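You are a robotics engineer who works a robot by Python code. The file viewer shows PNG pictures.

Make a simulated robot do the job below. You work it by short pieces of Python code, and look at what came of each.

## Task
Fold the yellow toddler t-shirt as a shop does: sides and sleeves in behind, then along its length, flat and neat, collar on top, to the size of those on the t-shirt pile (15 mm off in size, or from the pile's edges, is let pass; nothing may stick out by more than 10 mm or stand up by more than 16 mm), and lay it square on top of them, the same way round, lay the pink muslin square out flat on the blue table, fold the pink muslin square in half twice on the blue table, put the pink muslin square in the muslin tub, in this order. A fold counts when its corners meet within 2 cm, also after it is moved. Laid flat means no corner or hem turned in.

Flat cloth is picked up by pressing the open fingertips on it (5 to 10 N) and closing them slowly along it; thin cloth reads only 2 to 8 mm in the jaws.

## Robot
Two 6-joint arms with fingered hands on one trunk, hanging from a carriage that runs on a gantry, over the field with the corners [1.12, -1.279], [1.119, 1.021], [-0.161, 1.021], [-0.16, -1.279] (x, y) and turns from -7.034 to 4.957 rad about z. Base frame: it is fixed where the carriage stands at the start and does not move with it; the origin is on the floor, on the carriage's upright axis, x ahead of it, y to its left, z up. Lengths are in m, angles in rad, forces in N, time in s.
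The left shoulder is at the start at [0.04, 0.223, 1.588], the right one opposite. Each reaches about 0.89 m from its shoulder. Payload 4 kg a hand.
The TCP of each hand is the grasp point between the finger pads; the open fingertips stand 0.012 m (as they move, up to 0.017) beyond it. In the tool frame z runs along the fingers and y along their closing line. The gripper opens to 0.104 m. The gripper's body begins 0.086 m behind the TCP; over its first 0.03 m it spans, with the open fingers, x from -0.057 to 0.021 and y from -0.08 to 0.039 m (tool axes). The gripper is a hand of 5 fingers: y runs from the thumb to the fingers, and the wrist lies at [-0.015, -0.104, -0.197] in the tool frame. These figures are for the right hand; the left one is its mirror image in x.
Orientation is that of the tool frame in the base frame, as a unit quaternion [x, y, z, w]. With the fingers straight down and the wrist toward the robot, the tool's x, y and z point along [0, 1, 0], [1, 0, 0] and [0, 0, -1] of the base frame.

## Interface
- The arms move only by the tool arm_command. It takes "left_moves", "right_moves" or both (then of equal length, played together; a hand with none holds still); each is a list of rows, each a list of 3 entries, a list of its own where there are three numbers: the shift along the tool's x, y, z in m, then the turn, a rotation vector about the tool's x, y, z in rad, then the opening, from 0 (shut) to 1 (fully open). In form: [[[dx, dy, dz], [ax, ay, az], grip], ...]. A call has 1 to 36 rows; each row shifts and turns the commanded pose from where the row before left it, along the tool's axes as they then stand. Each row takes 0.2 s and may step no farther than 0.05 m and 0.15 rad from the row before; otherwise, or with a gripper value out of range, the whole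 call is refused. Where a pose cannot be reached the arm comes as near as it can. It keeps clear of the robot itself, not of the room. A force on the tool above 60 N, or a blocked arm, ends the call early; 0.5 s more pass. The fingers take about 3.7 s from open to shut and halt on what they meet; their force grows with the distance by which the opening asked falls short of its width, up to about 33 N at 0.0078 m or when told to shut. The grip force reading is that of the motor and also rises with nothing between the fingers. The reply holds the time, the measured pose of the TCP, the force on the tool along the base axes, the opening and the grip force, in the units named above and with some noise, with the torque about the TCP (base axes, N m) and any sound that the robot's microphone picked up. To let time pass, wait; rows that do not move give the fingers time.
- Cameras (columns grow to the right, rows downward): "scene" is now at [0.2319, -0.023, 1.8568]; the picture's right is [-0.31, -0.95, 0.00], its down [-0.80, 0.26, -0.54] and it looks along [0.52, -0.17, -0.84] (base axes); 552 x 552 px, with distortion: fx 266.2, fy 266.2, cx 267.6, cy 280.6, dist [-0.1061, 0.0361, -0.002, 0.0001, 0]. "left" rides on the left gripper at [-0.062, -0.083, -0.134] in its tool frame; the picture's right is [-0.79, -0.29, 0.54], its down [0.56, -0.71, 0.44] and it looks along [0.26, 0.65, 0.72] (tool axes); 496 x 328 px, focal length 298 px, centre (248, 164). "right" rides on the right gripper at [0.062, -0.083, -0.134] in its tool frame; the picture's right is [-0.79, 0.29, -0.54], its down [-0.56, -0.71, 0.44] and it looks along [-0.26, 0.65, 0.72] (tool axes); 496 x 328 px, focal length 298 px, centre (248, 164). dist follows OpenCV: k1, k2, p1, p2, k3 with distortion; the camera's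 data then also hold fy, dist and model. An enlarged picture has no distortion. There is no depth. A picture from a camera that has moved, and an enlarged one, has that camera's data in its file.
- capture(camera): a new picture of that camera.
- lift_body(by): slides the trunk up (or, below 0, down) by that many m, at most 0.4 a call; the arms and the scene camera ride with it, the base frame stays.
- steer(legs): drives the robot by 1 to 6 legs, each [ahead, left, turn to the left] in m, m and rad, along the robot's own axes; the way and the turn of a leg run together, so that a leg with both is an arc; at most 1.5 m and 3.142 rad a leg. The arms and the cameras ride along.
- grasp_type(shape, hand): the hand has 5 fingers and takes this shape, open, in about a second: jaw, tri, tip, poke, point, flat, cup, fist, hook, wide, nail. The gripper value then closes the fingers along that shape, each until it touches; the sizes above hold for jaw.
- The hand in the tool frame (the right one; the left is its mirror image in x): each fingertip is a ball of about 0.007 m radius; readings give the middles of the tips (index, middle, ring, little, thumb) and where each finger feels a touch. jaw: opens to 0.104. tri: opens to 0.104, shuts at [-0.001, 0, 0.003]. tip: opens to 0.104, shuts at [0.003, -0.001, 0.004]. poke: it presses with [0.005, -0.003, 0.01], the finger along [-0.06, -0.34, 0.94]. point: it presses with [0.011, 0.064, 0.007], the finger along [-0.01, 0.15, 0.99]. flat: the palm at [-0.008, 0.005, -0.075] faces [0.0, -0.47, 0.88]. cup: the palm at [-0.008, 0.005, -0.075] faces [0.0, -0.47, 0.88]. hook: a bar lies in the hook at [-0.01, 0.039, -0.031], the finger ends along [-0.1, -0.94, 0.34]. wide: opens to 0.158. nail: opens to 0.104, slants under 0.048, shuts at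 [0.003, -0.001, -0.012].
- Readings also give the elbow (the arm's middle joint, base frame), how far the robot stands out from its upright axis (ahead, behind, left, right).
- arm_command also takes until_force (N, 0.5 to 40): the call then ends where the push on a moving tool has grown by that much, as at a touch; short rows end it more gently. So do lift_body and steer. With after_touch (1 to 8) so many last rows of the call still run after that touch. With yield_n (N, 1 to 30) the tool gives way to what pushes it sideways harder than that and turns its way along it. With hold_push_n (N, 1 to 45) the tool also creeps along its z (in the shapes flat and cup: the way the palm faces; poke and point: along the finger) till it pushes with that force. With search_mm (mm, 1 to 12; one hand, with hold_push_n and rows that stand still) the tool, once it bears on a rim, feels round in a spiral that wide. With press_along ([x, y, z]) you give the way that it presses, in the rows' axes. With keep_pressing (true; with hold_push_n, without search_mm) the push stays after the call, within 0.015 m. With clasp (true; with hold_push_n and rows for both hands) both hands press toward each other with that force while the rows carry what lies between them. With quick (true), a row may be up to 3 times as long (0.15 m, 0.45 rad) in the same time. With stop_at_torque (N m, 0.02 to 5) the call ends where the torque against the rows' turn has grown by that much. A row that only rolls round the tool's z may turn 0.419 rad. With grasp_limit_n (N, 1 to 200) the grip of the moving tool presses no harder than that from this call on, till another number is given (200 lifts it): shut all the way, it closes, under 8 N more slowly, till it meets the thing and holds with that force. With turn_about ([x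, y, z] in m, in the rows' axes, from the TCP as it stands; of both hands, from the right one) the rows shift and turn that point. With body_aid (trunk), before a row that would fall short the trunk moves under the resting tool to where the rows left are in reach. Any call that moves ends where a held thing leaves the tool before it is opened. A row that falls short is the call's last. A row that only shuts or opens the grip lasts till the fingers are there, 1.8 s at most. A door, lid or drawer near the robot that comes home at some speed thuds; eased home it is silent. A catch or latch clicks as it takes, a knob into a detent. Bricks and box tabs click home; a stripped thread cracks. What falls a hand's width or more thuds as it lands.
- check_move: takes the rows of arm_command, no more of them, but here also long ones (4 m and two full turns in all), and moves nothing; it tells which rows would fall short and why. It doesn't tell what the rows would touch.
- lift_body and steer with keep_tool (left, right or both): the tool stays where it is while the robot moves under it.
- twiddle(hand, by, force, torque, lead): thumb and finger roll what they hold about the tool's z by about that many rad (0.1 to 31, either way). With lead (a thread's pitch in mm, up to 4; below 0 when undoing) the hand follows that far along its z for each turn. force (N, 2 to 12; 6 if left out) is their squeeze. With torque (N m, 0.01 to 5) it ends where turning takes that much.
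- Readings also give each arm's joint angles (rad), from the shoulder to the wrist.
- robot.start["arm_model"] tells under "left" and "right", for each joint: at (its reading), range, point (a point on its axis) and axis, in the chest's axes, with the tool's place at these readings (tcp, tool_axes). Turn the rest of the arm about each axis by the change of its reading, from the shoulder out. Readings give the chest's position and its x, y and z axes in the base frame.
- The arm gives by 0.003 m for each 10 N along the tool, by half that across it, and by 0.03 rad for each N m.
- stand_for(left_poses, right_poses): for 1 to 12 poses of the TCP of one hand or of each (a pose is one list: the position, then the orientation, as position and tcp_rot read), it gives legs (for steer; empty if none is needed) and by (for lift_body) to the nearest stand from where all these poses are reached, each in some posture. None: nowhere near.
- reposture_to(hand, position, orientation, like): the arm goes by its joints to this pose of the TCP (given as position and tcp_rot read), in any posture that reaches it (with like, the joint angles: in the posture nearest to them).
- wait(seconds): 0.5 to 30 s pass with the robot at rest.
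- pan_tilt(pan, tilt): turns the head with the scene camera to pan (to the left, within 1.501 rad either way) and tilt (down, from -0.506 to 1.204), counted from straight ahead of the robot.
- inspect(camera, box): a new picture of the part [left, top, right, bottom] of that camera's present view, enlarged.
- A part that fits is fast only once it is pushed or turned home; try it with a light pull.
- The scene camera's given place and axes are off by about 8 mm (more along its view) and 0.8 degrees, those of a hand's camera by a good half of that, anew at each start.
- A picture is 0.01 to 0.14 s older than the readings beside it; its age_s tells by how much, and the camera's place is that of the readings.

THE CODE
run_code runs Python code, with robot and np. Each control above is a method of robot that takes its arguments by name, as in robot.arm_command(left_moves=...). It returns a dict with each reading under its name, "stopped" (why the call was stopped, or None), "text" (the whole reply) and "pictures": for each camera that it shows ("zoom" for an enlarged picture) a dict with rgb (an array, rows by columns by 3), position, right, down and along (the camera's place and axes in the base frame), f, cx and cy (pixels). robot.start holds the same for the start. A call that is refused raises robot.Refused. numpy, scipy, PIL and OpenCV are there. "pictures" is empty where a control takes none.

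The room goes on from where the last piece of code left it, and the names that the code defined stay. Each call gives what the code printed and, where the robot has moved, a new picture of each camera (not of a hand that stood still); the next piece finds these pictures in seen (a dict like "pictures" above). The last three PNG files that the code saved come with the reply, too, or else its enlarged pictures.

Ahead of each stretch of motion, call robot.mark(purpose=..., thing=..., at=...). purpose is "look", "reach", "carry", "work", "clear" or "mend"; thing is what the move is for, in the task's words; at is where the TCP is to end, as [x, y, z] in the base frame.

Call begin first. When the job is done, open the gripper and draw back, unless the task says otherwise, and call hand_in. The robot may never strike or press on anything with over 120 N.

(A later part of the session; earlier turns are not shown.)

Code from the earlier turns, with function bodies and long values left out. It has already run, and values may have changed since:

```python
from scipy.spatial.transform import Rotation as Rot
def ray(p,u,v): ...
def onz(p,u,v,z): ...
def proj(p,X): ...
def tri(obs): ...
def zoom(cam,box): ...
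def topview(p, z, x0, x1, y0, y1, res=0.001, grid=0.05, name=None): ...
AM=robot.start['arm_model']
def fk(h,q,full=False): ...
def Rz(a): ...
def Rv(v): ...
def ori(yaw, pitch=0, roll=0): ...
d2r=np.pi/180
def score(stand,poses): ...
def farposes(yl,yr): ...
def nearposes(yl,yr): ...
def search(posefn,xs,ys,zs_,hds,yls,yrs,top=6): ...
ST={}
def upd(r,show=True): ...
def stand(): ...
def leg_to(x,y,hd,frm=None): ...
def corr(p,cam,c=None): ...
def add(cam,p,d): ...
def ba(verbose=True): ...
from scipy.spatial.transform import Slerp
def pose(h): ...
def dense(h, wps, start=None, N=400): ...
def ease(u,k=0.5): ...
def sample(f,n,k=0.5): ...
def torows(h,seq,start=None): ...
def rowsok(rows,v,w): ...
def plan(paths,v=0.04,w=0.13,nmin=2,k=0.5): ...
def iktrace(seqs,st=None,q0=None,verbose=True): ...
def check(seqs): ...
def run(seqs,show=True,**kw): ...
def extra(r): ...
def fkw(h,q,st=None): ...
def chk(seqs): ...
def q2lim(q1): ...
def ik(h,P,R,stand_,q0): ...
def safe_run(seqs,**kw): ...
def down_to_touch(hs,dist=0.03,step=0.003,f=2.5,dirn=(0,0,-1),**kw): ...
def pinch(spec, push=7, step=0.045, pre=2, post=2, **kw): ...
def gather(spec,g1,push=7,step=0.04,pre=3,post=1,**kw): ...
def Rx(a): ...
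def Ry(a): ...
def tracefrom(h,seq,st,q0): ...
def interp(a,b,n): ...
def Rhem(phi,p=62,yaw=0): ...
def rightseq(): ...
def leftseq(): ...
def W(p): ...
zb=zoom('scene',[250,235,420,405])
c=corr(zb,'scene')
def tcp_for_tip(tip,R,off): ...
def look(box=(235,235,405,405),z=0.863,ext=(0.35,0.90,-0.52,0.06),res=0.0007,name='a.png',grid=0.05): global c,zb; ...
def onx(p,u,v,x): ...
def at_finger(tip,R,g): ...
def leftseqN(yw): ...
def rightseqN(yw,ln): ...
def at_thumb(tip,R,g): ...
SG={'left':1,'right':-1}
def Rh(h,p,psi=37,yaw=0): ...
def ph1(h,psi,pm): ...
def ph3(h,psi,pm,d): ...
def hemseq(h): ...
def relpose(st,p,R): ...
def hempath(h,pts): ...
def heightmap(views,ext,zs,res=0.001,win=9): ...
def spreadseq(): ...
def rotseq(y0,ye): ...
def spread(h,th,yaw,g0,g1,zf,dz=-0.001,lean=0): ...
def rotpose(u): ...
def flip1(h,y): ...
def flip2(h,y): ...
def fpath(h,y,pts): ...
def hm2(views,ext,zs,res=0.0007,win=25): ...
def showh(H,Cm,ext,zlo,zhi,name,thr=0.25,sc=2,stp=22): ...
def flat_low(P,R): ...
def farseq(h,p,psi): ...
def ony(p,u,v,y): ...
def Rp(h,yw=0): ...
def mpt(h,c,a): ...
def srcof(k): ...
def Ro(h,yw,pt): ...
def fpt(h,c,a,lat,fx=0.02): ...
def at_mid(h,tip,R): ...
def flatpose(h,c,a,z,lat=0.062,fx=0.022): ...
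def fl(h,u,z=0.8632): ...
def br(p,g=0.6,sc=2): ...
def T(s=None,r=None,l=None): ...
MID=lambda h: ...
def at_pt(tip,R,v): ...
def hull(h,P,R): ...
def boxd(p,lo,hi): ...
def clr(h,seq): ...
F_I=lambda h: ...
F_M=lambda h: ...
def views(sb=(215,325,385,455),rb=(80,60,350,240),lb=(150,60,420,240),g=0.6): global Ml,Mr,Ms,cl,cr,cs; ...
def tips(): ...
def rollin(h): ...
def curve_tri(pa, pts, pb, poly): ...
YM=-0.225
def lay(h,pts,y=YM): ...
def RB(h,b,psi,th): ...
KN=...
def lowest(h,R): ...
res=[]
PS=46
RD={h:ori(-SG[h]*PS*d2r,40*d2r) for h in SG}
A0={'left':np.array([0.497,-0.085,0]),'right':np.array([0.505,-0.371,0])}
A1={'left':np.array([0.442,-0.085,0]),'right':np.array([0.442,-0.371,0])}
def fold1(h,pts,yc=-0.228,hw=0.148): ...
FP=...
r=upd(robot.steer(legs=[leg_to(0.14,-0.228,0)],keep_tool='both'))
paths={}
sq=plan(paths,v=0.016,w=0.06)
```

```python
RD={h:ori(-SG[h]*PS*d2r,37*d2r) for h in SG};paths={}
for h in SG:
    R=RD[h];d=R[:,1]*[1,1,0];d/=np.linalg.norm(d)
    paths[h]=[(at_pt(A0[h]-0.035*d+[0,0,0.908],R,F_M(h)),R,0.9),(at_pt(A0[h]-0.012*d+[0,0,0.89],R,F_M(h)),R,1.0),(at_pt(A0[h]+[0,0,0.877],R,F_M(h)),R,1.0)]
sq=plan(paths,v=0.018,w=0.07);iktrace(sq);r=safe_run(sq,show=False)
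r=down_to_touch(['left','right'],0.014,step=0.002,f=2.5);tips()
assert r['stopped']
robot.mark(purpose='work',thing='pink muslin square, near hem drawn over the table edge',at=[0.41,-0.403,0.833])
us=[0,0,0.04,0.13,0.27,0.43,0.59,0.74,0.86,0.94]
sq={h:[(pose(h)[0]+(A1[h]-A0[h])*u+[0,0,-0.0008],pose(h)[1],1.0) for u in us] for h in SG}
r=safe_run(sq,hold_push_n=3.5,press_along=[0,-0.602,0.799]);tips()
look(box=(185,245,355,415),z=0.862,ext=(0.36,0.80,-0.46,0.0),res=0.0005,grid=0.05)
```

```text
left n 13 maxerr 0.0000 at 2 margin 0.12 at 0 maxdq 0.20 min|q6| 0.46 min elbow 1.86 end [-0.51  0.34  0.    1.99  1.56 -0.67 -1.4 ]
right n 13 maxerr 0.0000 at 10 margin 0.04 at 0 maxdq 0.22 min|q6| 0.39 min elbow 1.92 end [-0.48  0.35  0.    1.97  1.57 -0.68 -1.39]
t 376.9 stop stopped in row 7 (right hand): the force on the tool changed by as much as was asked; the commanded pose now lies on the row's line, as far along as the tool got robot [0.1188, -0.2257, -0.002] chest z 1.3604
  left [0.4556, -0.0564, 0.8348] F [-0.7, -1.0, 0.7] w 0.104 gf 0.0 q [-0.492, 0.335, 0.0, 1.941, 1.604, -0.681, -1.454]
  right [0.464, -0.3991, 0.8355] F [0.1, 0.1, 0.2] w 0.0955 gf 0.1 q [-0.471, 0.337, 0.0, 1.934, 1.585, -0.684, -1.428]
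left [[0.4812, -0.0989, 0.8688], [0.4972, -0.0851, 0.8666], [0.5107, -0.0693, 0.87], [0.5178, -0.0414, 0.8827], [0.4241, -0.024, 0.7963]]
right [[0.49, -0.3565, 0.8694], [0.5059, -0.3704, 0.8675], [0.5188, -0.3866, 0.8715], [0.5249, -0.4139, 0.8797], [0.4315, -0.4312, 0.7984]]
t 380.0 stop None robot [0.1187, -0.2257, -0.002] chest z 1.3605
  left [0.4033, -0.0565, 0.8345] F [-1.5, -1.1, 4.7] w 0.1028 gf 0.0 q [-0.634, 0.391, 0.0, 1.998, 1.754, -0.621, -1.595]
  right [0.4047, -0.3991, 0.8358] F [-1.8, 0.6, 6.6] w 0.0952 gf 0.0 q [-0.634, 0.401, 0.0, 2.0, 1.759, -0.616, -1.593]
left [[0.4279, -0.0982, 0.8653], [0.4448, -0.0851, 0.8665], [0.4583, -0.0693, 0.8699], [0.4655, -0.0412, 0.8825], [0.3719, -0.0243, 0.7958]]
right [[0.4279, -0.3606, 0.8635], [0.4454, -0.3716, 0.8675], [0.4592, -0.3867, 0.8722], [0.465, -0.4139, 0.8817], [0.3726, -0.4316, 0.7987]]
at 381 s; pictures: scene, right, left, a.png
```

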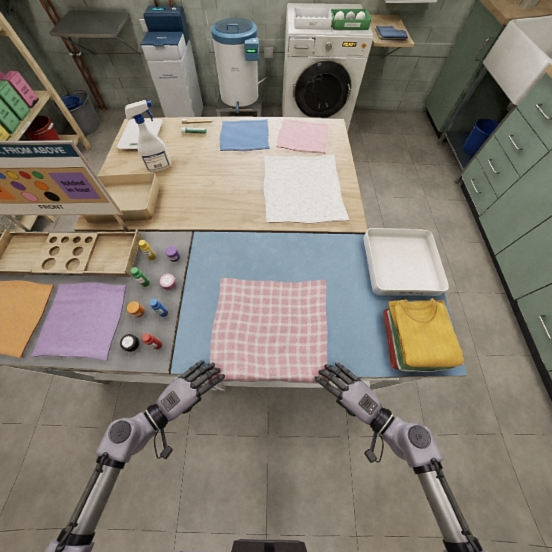

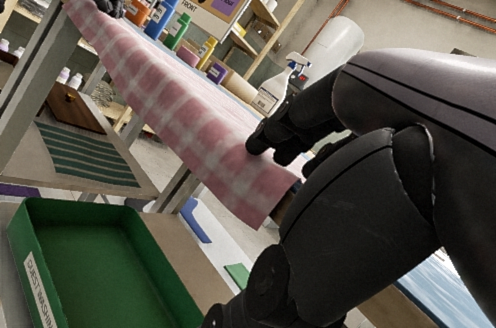

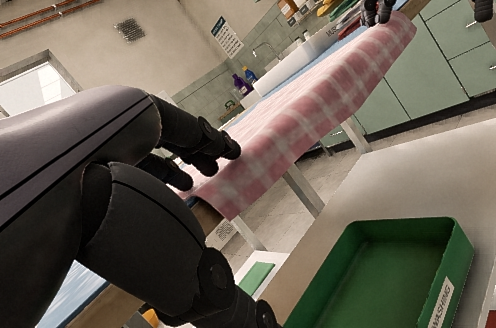

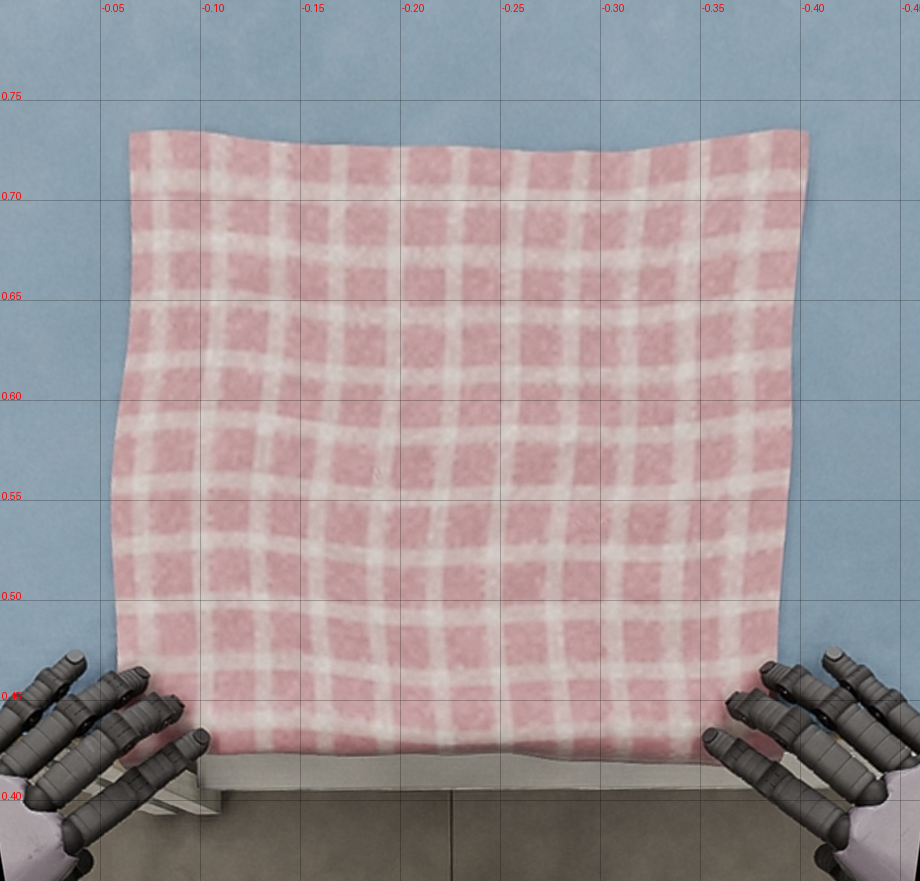

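```python
cs=c;cl=corr(seen['left'],'left');cr=corr(seen['right'],'right')
print('NL',[onx(cl,229,221,x).round(3) for x in(0.41,0.415,0.42)],'NR',[onx(cr,257,230,x).round(3) for x in(0.41,0.415,0.42)],tri([(cr,257,230),(cl,417,28)]))
RG={h:RB(h,0,PS,76) for h in SG};YG={'left':-0.074,'right':-0.378}
def rollin(h,th_end,g1=0.72):
    P,R=pose(h);m0=P+R@F_M(h);S=Slerp([0,1],Rot.from_matrix([R,RG[h]]))
    Pend=at_thumb(th_end,RG[h],g1);vm=lambda g:np.array([SG[h]*0.010,0.007+0.052*g,0.004])
    m1=Pend+RG[h]@vm(g1);seq=[]
    for u,w,g,dz in [(0.0,0,1,0.006),(0.06,0,1,0.014),(0.17,0.03,1,0.018),(0.3,0.1,1,0.018),(0.44,0.2,1,0.016),(0.58,0.34,0.97,0.013),(0.72,0.5,0.93,0.010),(0.85,0.68,0.88,0.007),(0.95,0.85,0.83,0.004),(1,0.96,0.78,0.002),(1,1,g1,0)]:
        Ru=S(u).as_matrix();seq.append((m0+(m1-m0)*w+[0,0,dz]-Ru@vm(g),Ru,g))
    return seq
sq={h:rollin(h,[0.422,YG[h]+SG[h]*0.004,0.799]) for h in SG};iktrace(sq)
print([(p+R@[0,-0.007-0.052*g,0.003]).round(3).tolist() for p,R,g in sq['right']])
robot.mark(purpose='reach',thing='near corners of the pink muslin square',at=[0.413,-0.378,0.868])
r=safe_run(sq)
views(sb=(195,335,345,415),rb=(100,130,370,328),lb=(130,130,400,328),g=0.8);tips()
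```

```text
NL [array([ 0.41 , -0.055,  0.842]), array([ 0.415, -0.057,  0.84 ]), array([ 0.42 , -0.059,  0.839])] NR [array([ 0.41 , -0.401,  0.834]), array([ 0.415, -0.399,  0.832]), array([ 0.42 , -0.398,  0.83 ])] (array([ 0.4222, -0.3967,  0.8296]), [np.float64(0.00024608832983878383), np.float64(0.0002460883298389631)])
left n 11 maxerr 0.0000 at 9 margin 0.22 at 10 maxdq 0.22 min|q6| 0.60 min elbow 1.20 end [-0.31  0.29  0.    1.21  2.64 -1.37 -2.44]
right n 11 maxerr 0.0000 at 9 margin 0.22 at 10 maxdq 0.21 min|q6| 0.60 min elbow 1.20 end [-0.31  0.29  0.    1.21  2.64 -1.37 -2.43]
[[0.374, -0.432, 0.803], [0.376, -0.429, 0.808], [0.38, -0.425, 0.806], [0.385, -0.42, 0.8], [0.391, -0.414, 0.792], [0.398, -0.407, 0.788], [0.405, -0.399, 0.787], [0.413, -0.391, 0.788], [0.418, -0.386, 0.79], [0.421, -0.383, 0.794], [0.422, -0.382, 0.799]]
t 383.8 stop None robot [0.1188, -0.2257, -0.002] chest z 1.3605
  left [0.4277, -0.0749, 0.8415] F [-0.6, -0.8, 0.0] w 0.077 gf 0.1 q [-0.311, 0.295, 0.0, 1.215, 2.63, -1.363, -2.428]
  right [0.4273, -0.3768, 0.8397] F [0.2, 0.4, 0.2] w 0.0775 gf 2.9 q [-0.312, 0.29, 0.0, 1.21, 2.634, -1.361, -2.438]
left [[0.4305, -0.0924, 0.8833], [0.4456, -0.0789, 0.8852], [0.4583, -0.0629, 0.8849], [0.4653, -0.0374, 0.8887], [0.4234, -0.07, 0.799]]
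right [[0.4308, -0.3593, 0.8819], [0.4444, -0.3726, 0.8822], [0.4564, -0.3888, 0.8832], [0.4634, -0.4133, 0.8855], [0.4215, -0.3826, 0.7952]]
at 384 s; pictures: scene, right, left, a.png, b.png, c.png
```

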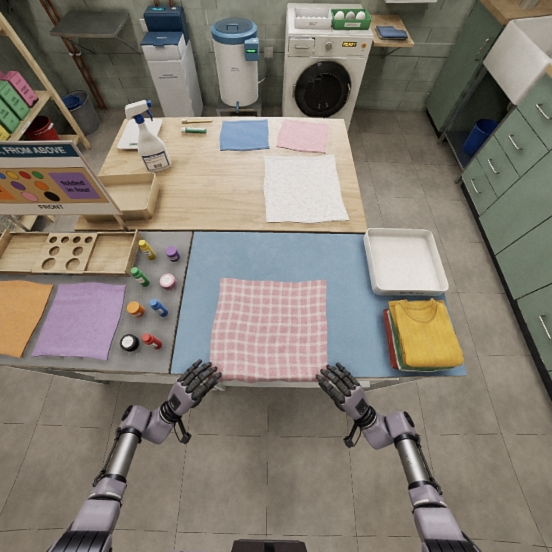

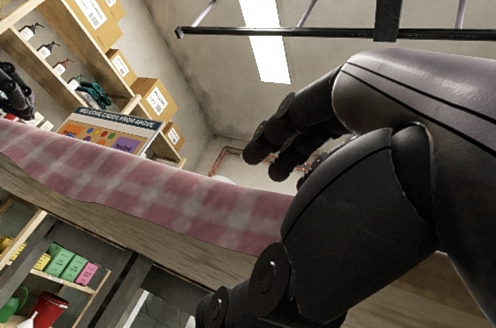

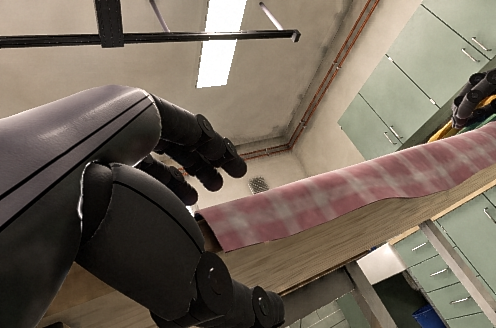

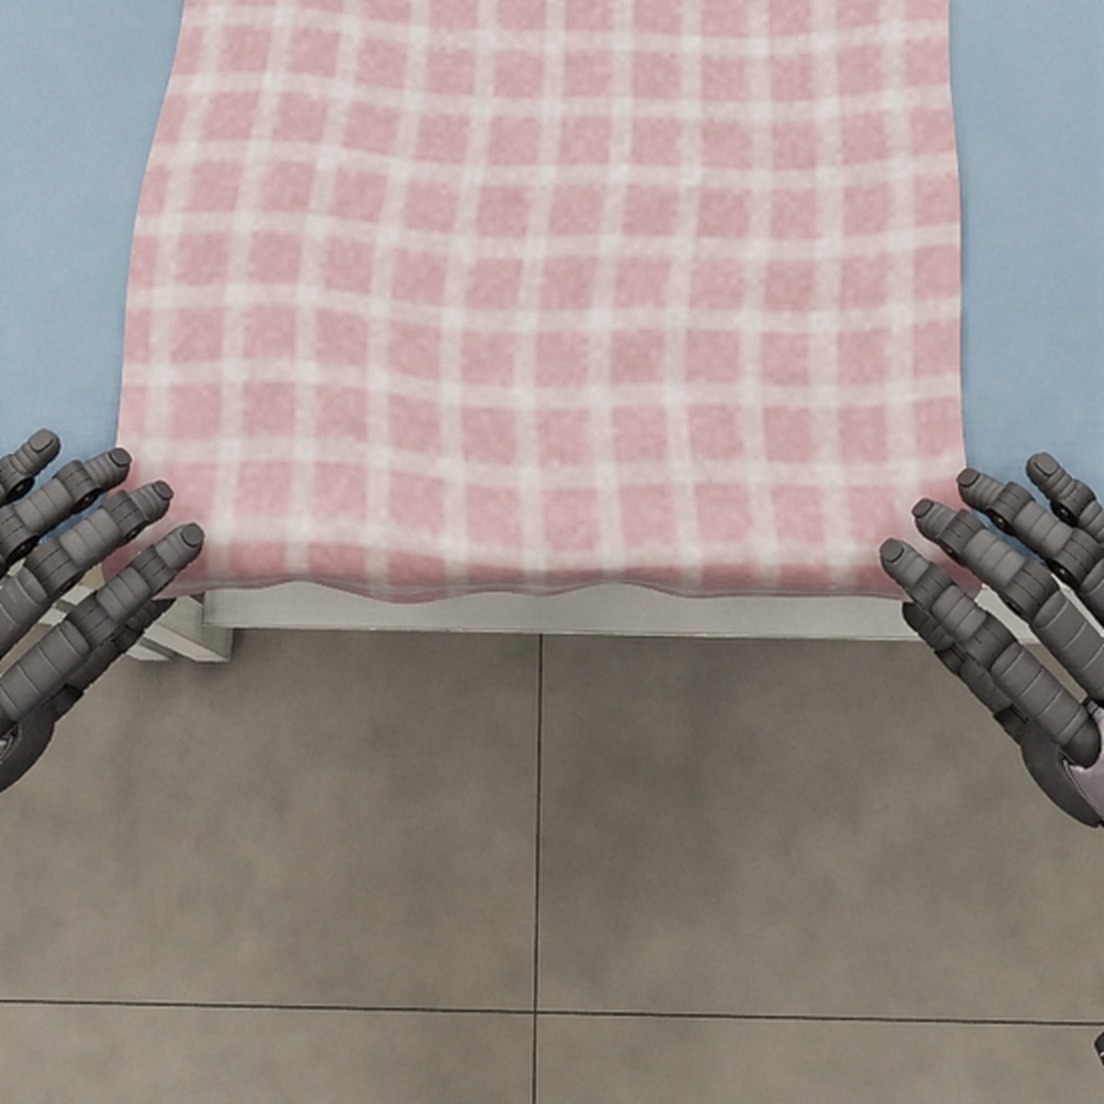

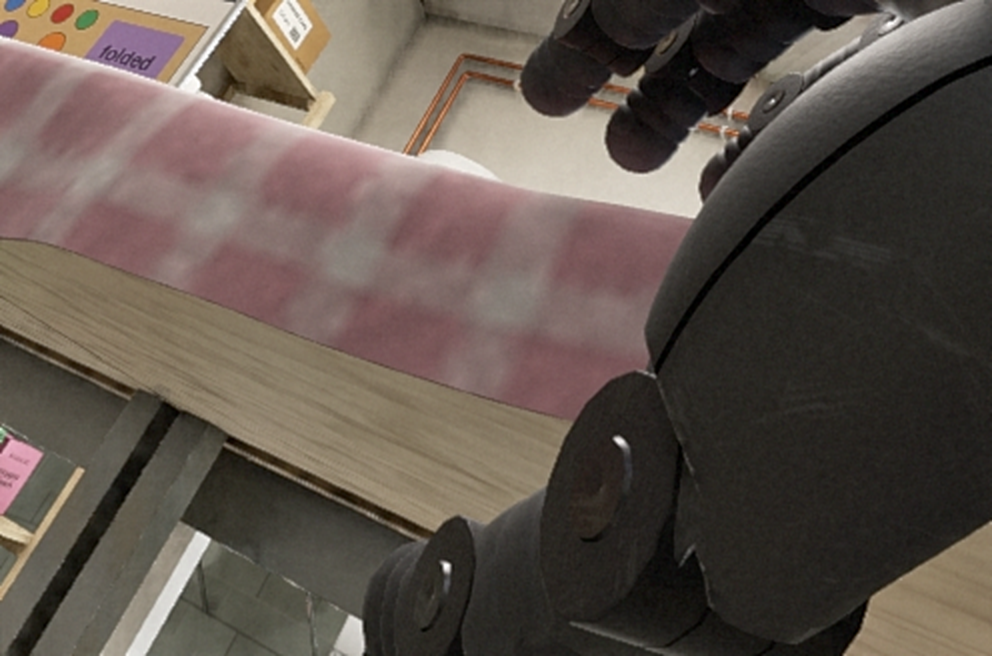

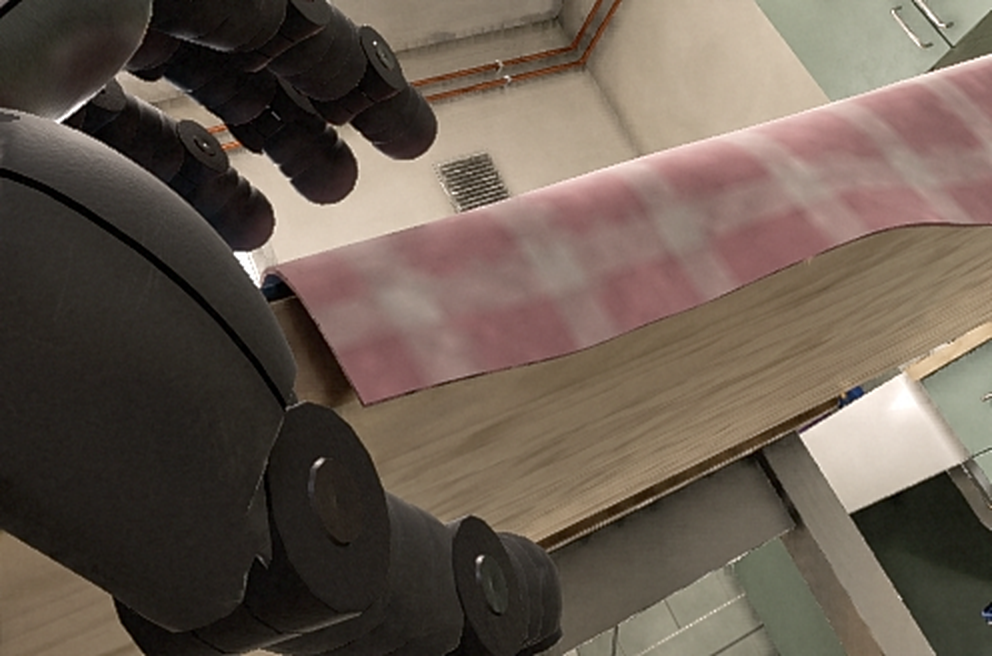

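```python
print('NL',[onx(cl,363/2,405/2,x).round(4) for x in(0.41,0.415,0.42,0.425)])
print('table under edge',onx(cl,330/2,408/2,0.432),onx(cl,285/2,298/2,0.432),'arch',onx(cl,270/2,268/2,0.436))
curve_tri(cs,[(175,595),(230,592),(300,581)],cl,[(363,405),(560,356),(700,303),(900,227),(990,225)])
curve_tri(cs,[(690,597),(800,595),(900,597)],cr,[(30,238),(210,300),(400,372),(572,420),(640,438)])
print('right side',[onz(cs,982/2,587/2,z).round(4) for z in(0.83,0.85)],onz(cs,965/2,465/2,0.862),'left side',onz(cs,116/2,445/2,0.862),[onz(cs,102/2,570/2,z).round(4) for z in(0.84,0.85)])
print('edge',onz(cs,1000/2,586/2,0.86))
```

```text
NL [array([ 0.41  , -0.0534,  0.8287]), array([ 0.415, -0.055,  0.83 ]), array([ 0.42  , -0.0566,  0.8312]), array([ 0.425 , -0.0582,  0.8325])]
table under edge [ 0.432  -0.0553  0.8357] [ 0.432  -0.0552  0.8557] arch [ 0.436  -0.0559  0.8634]
(175, 595) [ 0.4185 -0.0818  0.8278] 0.0001
(230, 592) [ 0.4202 -0.1032  0.8272] 0.0
(300, 581) [ 0.425  -0.1302  0.828 ] 0.0004
(690, 597) [ 0.4232 -0.2853  0.8201] 0.0003
(800, 595) [ 0.4244 -0.3284  0.822 ] 0.0002
(900, 597) [ 0.4244 -0.3678  0.8235] 0.0002
right side [array([ 0.4282, -0.3993,  0.83  ]), array([ 0.426 , -0.3948,  0.85  ])] [ 0.4692 -0.3894  0.862 ] left side [ 0.4695 -0.0589  0.862 ] [array([ 0.4259, -0.0545,  0.84  ]), array([ 0.4248, -0.0566,  0.85  ])]
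edge [ 0.4255 -0.3995  0.86  ]
at 384 s; pictures: none, as the robot has not moved
```

```python
TL=[(0.428,0.803,.70),(0.434,0.810,.66),(0.436,0.818,.61),(0.433,0.824,.56),(0.426,0.827,.51),(0.420,0.832,.47),(0.415,0.839,.43),(0.412,0.846,.39),(0.411,0.852,.35),(0.411,0.857,.30),(0.411,0.860,.25),(0.411,0.862,.20),(0.411,0.863,.15),(0.411,0.864,.10),(0.411,0.864,.06)]
TR=[(0.430,0.799,.72),(0.438,0.803,.69),(0.441,0.811,.65),(0.438,0.818,.60),(0.430,0.821,.55),(0.422,0.826,.51),(0.415,0.833,.46),(0.410,0.841,.41),(0.408,0.849,.36),(0.407,0.855,.31),(0.407,0.859,.26),(0.407,0.862,.21),(0.407,0.863,.16),(0.407,0.864,.11),(0.407,0.864,.06)]
YG={'left':-0.075,'right':-0.378}
def gripseq(TT,YG,RG,gend=0.04):
    sq={}
    for h in TT:
        P,R=pose(h);S=Slerp([0,1],Rot.from_matrix([R,RG[h]]));y0=(P+R@ST[h+'_fingertips'][4])[1];s=[]
        for i,(x,z,g) in enumerate(TT[h]):
            Ru=S(min(1,(i+1)/3)).as_matrix();s.append((at_thumb([x,np.interp(i,[-1,1],[y0,YG[h]]),z],Ru,g),Ru,g))
        pe=at_thumb([x,YG[h],z],Ru,gend);s+=[(pe,Ru,gend-0.01),(pe,Ru,0),(pe,Ru,0)];sq[h]=s
        print(h,'finger z',[round(float((p+R@[0,0.007+0.052*g,0.004])[2]),3) for p,R,g in s])
    return sq
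SQ=gripseq({'left':TL,'right':TR},YG,RG);iktrace(SQ)
r=safe_run({h:s[:11] for h,s in SQ.items()},grasp_limit_n=15)
views(sb=(195,335,345,415),rb=(100,150,350,328),lb=(150,150,400,328),g=0.8);tips()
```

```text
left finger z [0.887, 0.89, 0.893, 0.894, 0.892, 0.893, 0.896, 0.899, 0.901, 0.901, 0.899, 0.896, 0.891, 0.887, 0.883, 0.881, 0.879, 0.879]
right finger z [0.885, 0.886, 0.89, 0.892, 0.89, 0.891, 0.893, 0.896, 0.899, 0.9, 0.899, 0.897, 0.892, 0.888, 0.883, 0.881, 0.879, 0.879]
left n 18 maxerr 0.0000 at 15 margin 0.17 at 11 maxdq 0.03 min|q6| 1.26 min elbow 1.22 end [-0.43  0.33  0.    1.4   2.69 -1.28 -2.42]
right n 18 maxerr 0.0000 at 12 margin 0.17 at 11 maxdq 0.04 min|q6| 1.27 min elbow 1.21 end [-0.43  0.34  0.    1.41  2.69 -1.29 -2.42]
t 386.5 stop None robot [0.1188, -0.2257, -0.002] chest z 1.3605
  left [0.4128, -0.0769, 0.8802] F [-0.7, -1.1, 0.7] w 0.0274 gf 0.0 q [-0.435, 0.335, 0.0, 1.438, 2.686, -1.258, -2.405]
  right [0.4086, -0.3766, 0.8793] F [0.4, 0.5, 0.1] w 0.0299 gf 0.1 q [-0.443, 0.337, 0.0, 1.436, 2.693, -1.267, -2.41]
left [[0.4139, -0.0883, 0.8985], [0.4259, -0.0767, 0.899], [0.4361, -0.0614, 0.8991], [0.4421, -0.0393, 0.9034], [0.4115, -0.0748, 0.8582]]
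right [[0.4082, -0.3669, 0.8964], [0.4216, -0.377, 0.8962], [0.431, -0.3927, 0.8977], [0.4433, -0.4135, 0.9198], [0.4051, -0.3782, 0.8591]]
at 387 s; pictures: scene, right, left, a.png, b.png, c.png
```

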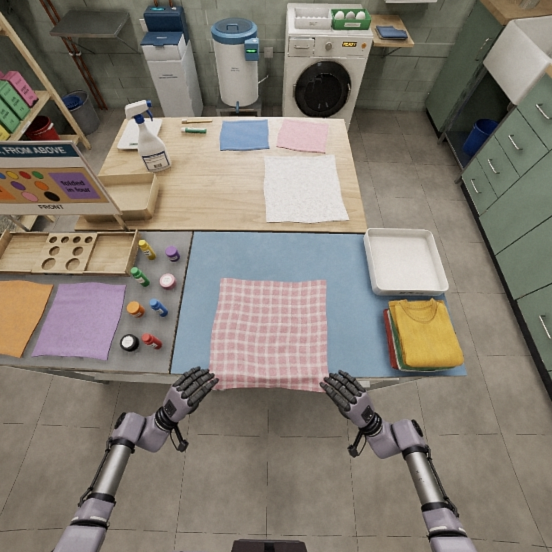

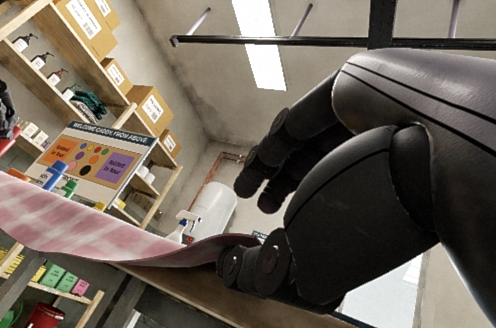

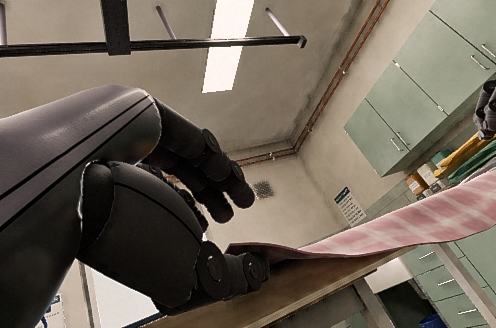

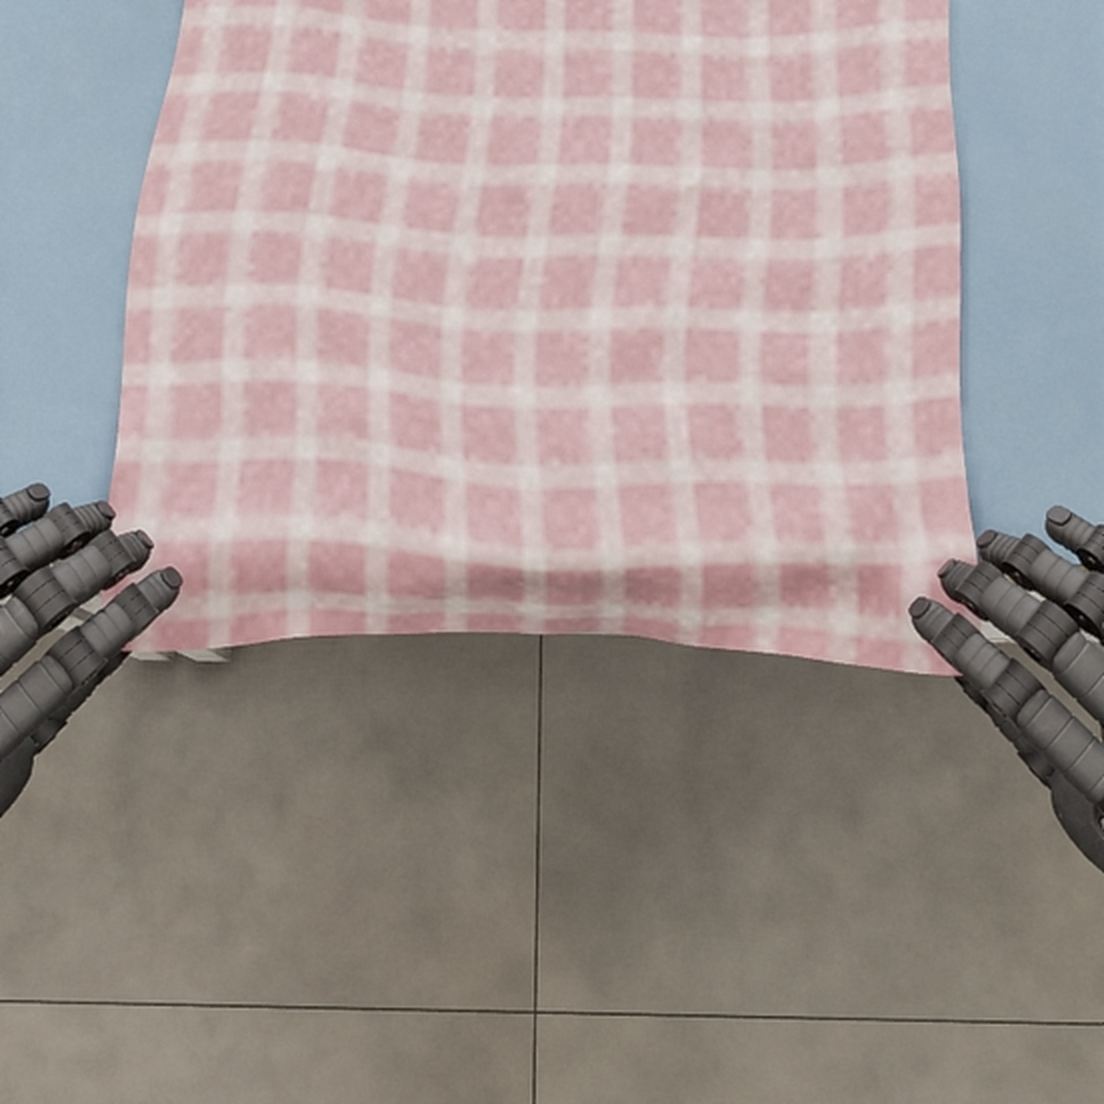

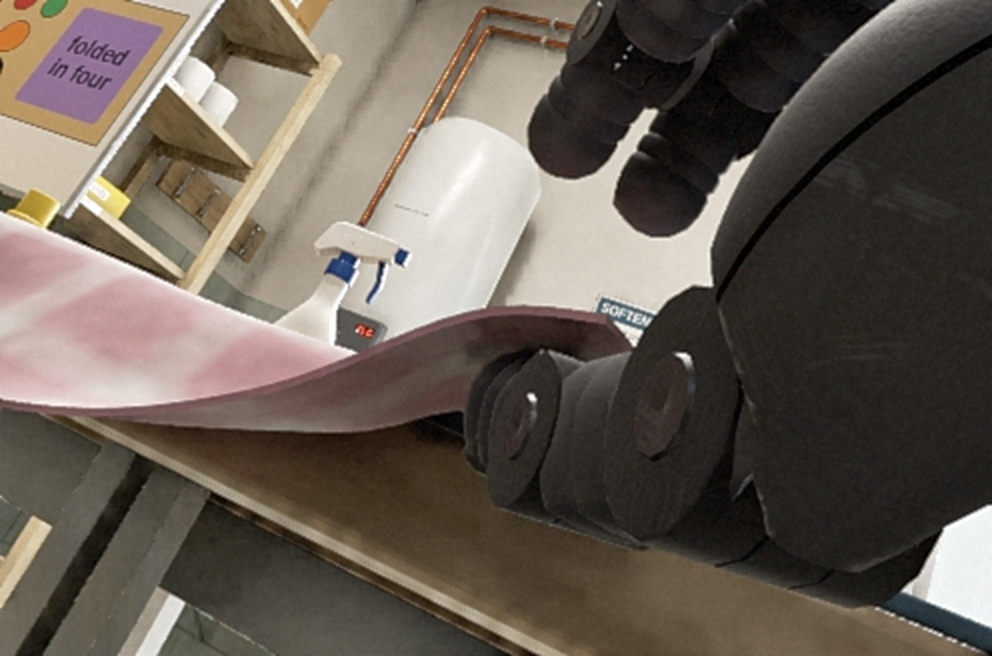

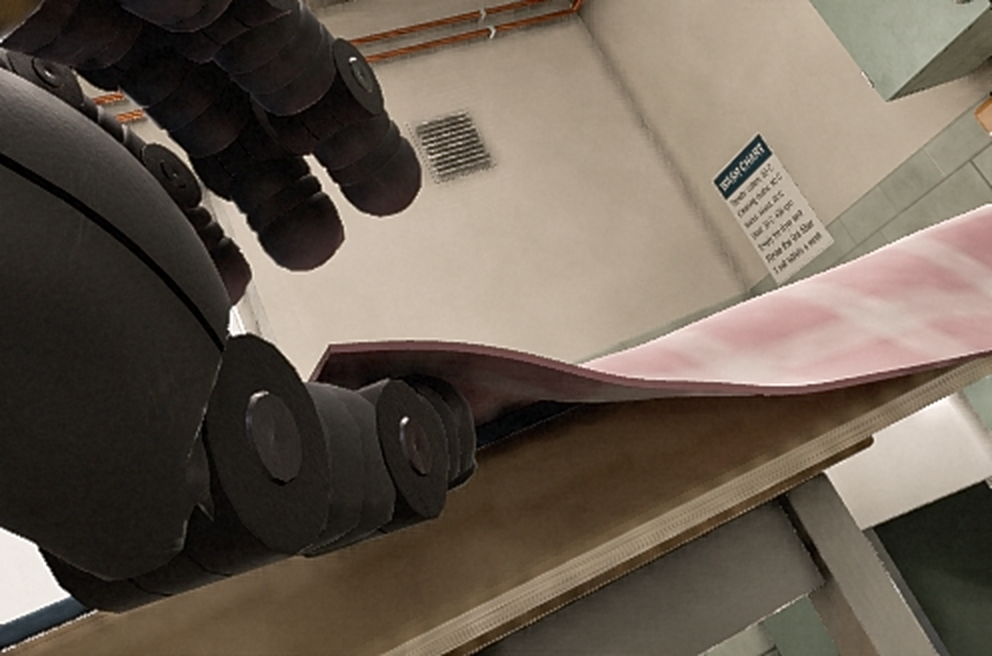

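```python
print('NL',onz(cl,165,173,0.868),onx(cl,165,173,0.395),'NR',onx(cr,302.5,158,0.388), onz(cs,955/2,676/2,0.868),onz(cs,135/2,651/2,0.868))
r=safe_run({h:s[11:] for h,s in SQ.items()},grasp_limit_n=15);extra(r)
views(sb=(195,335,345,415),rb=(100,150,350,328),lb=(150,150,400,328),g=0.8);tips()
look(box=(185,245,355,415),z=0.862,ext=(0.36,0.80,-0.46,0.0),res=0.0005,grid=0.05)
```

```text
NL [ 0.3883 -0.0574  0.868 ] [ 0.395  -0.0597  0.8699] NR [ 0.388  -0.3891  0.8687] [ 0.3931 -0.3782  0.868 ] [ 0.3951 -0.0762  0.868 ]
t 390.1 stop None robot [0.1188, -0.2257, -0.002] chest z 1.3605
  left [0.4104, -0.0744, 0.8733] F [-0.5, -1.0, 0.6] w 0.0 gf 14.7 q [-0.424, 0.333, 0.0, 1.401, 2.688, -1.285, -2.414]
  right [0.4067, -0.3783, 0.8737] F [0.3, 0.4, 0.2] w 0.0 gf 14.8 q [-0.435, 0.333, 0.0, 1.407, 2.691, -1.286, -2.419]
   | left_mean force: [-0.56, -0.99, 0.51]
   | left_fingertips: [[-0.0064, 0.007, 0.0027], [0.01, 0.0031, 0.0039], [0.0259, -0.0002, 0.0005], [0.0438, 0.001, -0.0121], [-0.0001, -0.005, 0.0026]]
   | right_mean force: [0.32, 0.47, 0.15]
   | right_fingertips: [[0.006, 0.0041, 0.0051], [-0.0102, 0.0027, 0.006], [-0.0256, 0.0005, 0.0008], [-0.043, 0.0014, -0.0128], [-0.0012, -0.0057, 0.0034]]
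   | left joints allow a turn about the tool's z of: [1.222, -0.524]
   | right joints allow a turn about the tool's z of: [0.349, -1.222]
left [[0.4088, -0.0819, 0.8795], [0.4207, -0.0707, 0.8753], [0.4293, -0.0567, 0.8729], [0.4338, -0.0356, 0.8771], [0.4112, -0.0754, 0.8678]]
right [[0.4065, -0.3699, 0.8765], [0.4185, -0.3807, 0.8748], [0.4258, -0.3954, 0.8739], [0.4293, -0.4169, 0.878], [0.4089, -0.3777, 0.8673]]
at 390 s; pictures: scene, right, left, b.png, c.png, a.png
```

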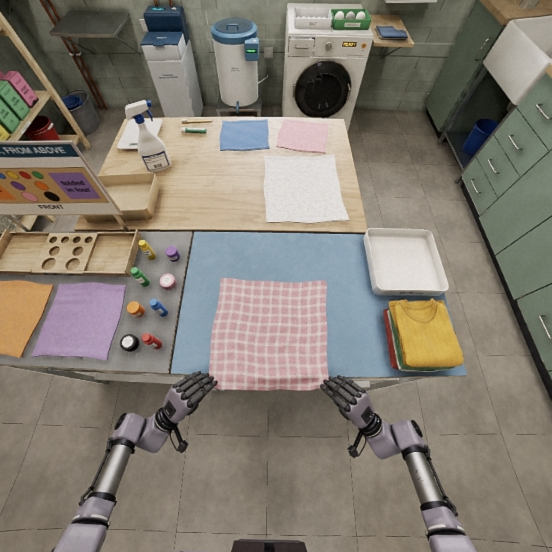

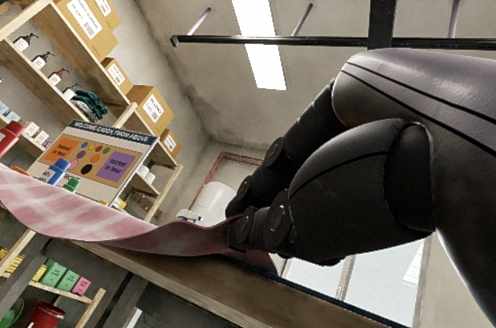

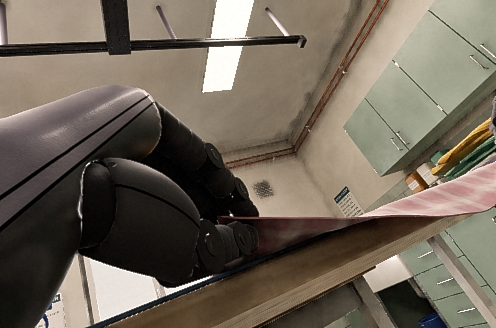

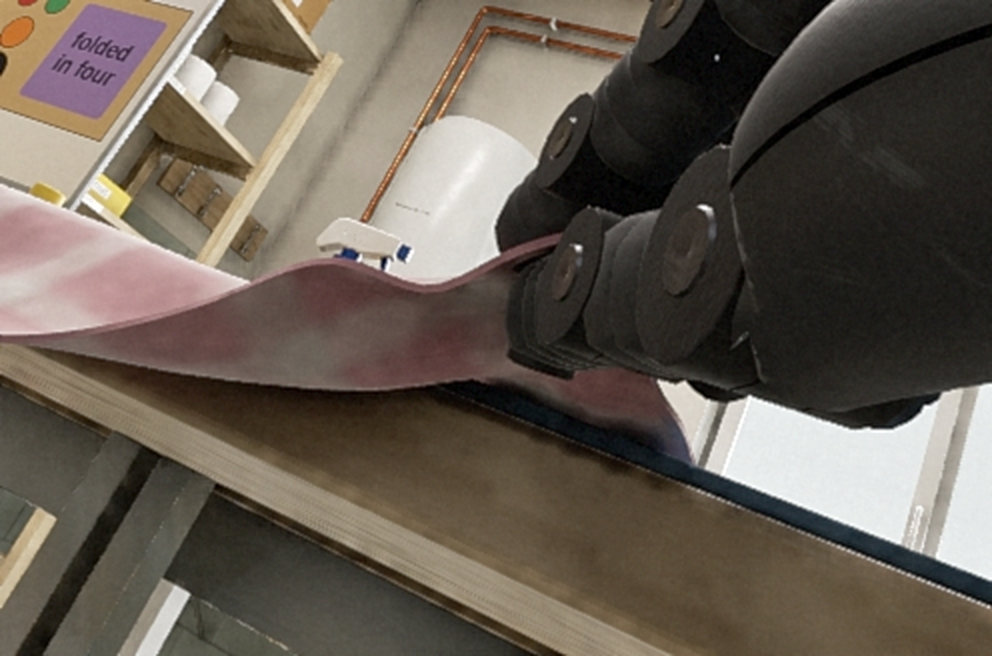

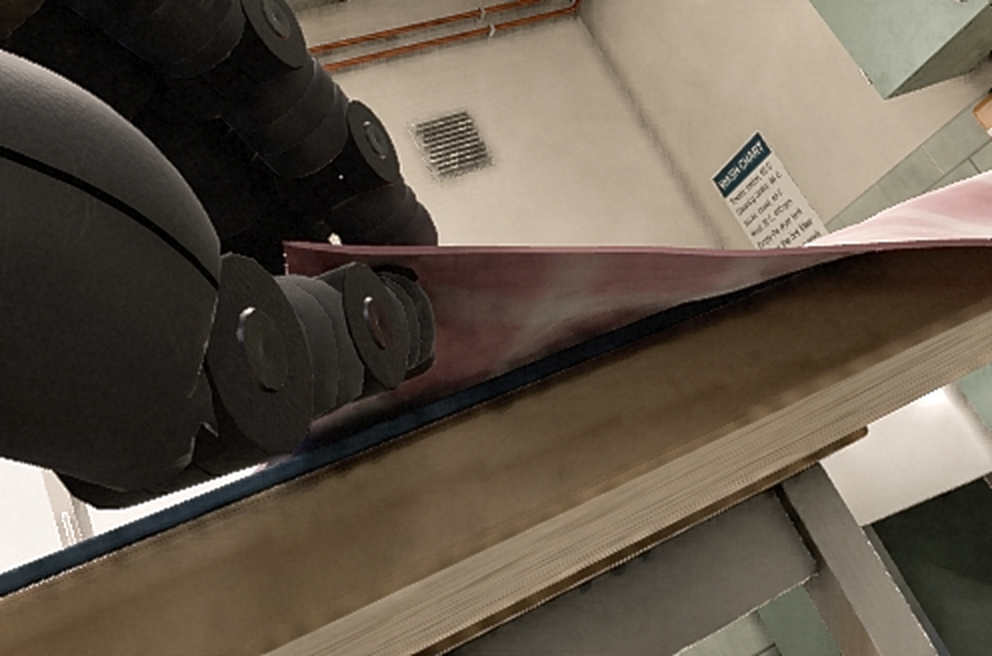

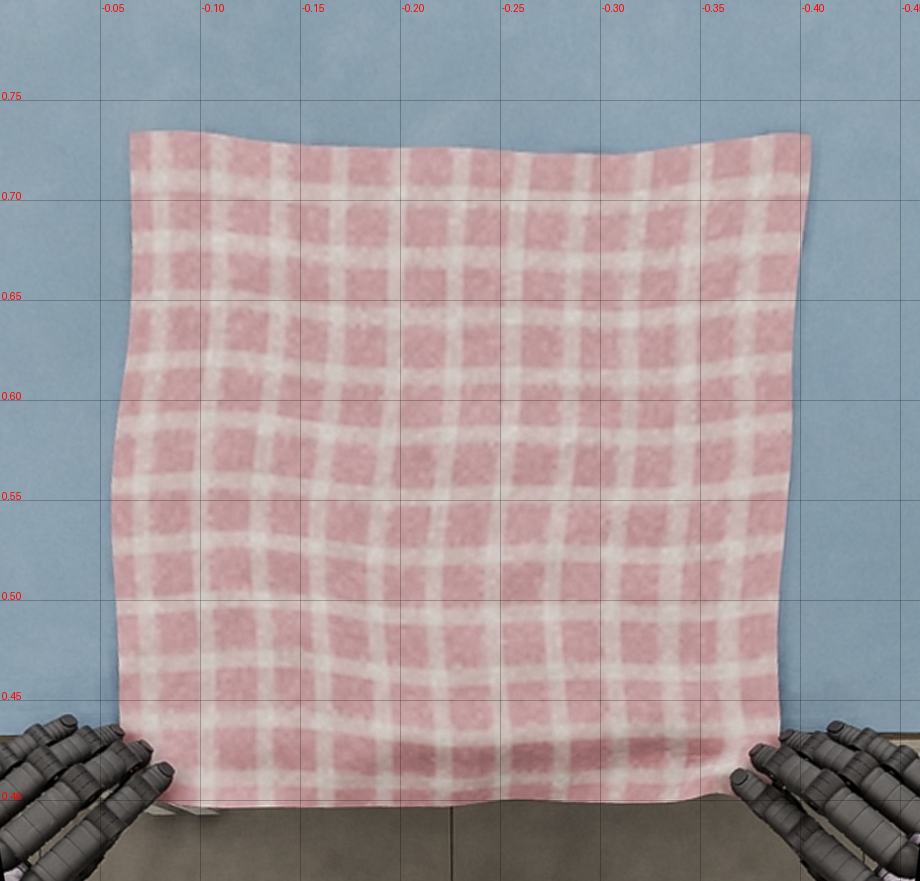

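```python
robot.mark(purpose='work',thing='pink muslin square, first fold',at=[0.718,-0.385,0.892])
def fold1(h,pts): return [(np.array([x,yc+SG[h]*0.1505,z]),RB(h,b,ps,th),0) for x,yc,z,b,ps,th in pts]
FP=[(0.42,-0.2265,0.902,13,PS,78),(0.465,-0.228,0.957,40,PS+1,84),(0.535,-0.230,0.987,76,PS+3,94),(0.605,-0.232,0.98,110,PS+3,104),(0.665,-0.234,0.948,140,PS+2,113),(0.69,-0.235,0.922,155,PS+1,117)]
sq=plan({h:fold1(h,FP) for h in SG},v=0.025,w=0.11,k=0.4);iktrace(sq)
print(tracefrom('right',fold1('right',[(0.72,-0.235,0.892,166,PS,120)]),stand(),[0.6,0,0,1.2,0.3,-1.7,0.8]))
r=safe_run(sq)
look(box=(185,235,355,385),z=0.862,ext=(0.48,0.82,-0.46,0.0),res=0.0005,grid=0.05);br(zb,0.9).save('b.png')
```

```text
left n 25 maxerr 0.0000 at 22 margin 0.16 at 20 maxdq 0.45 min|q6| 0.41 min elbow 1.27 end [ 0.57 -0.08  0.    1.27  0.26 -1.7   0.84]
right n 25 maxerr 0.0000 at 22 margin 0.17 at 0 maxdq 0.47 min|q6| 0.41 min elbow 1.26 end [ 0.57 -0.04  0.    1.26  0.29 -1.71  0.83]
(array([[ 0.8448, -0.0477,  0.    ,  0.6793,  0.2546, -1.5572,  0.794 ]]), array([0.329]))
t 395.6 stop None robot [0.1188, -0.2257, -0.002] chest z 1.3605
  left [0.6894, -0.0851, 0.9224] F [-0.4, -1.4, 0.4] w 0.0 gf 14.6 q [0.572, -0.079, 0.0, 1.26, 0.264, -1.703, 0.834]
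  right [0.6892, -0.3853, 0.9224] F [0.2, 0.1, -0.3] w 0.0 gf 14.9 q [0.572, -0.042, 0.0, 1.264, 0.29, -1.712, 0.824]
at 396 s; pictures: scene, right, left, a.png, b.png
```

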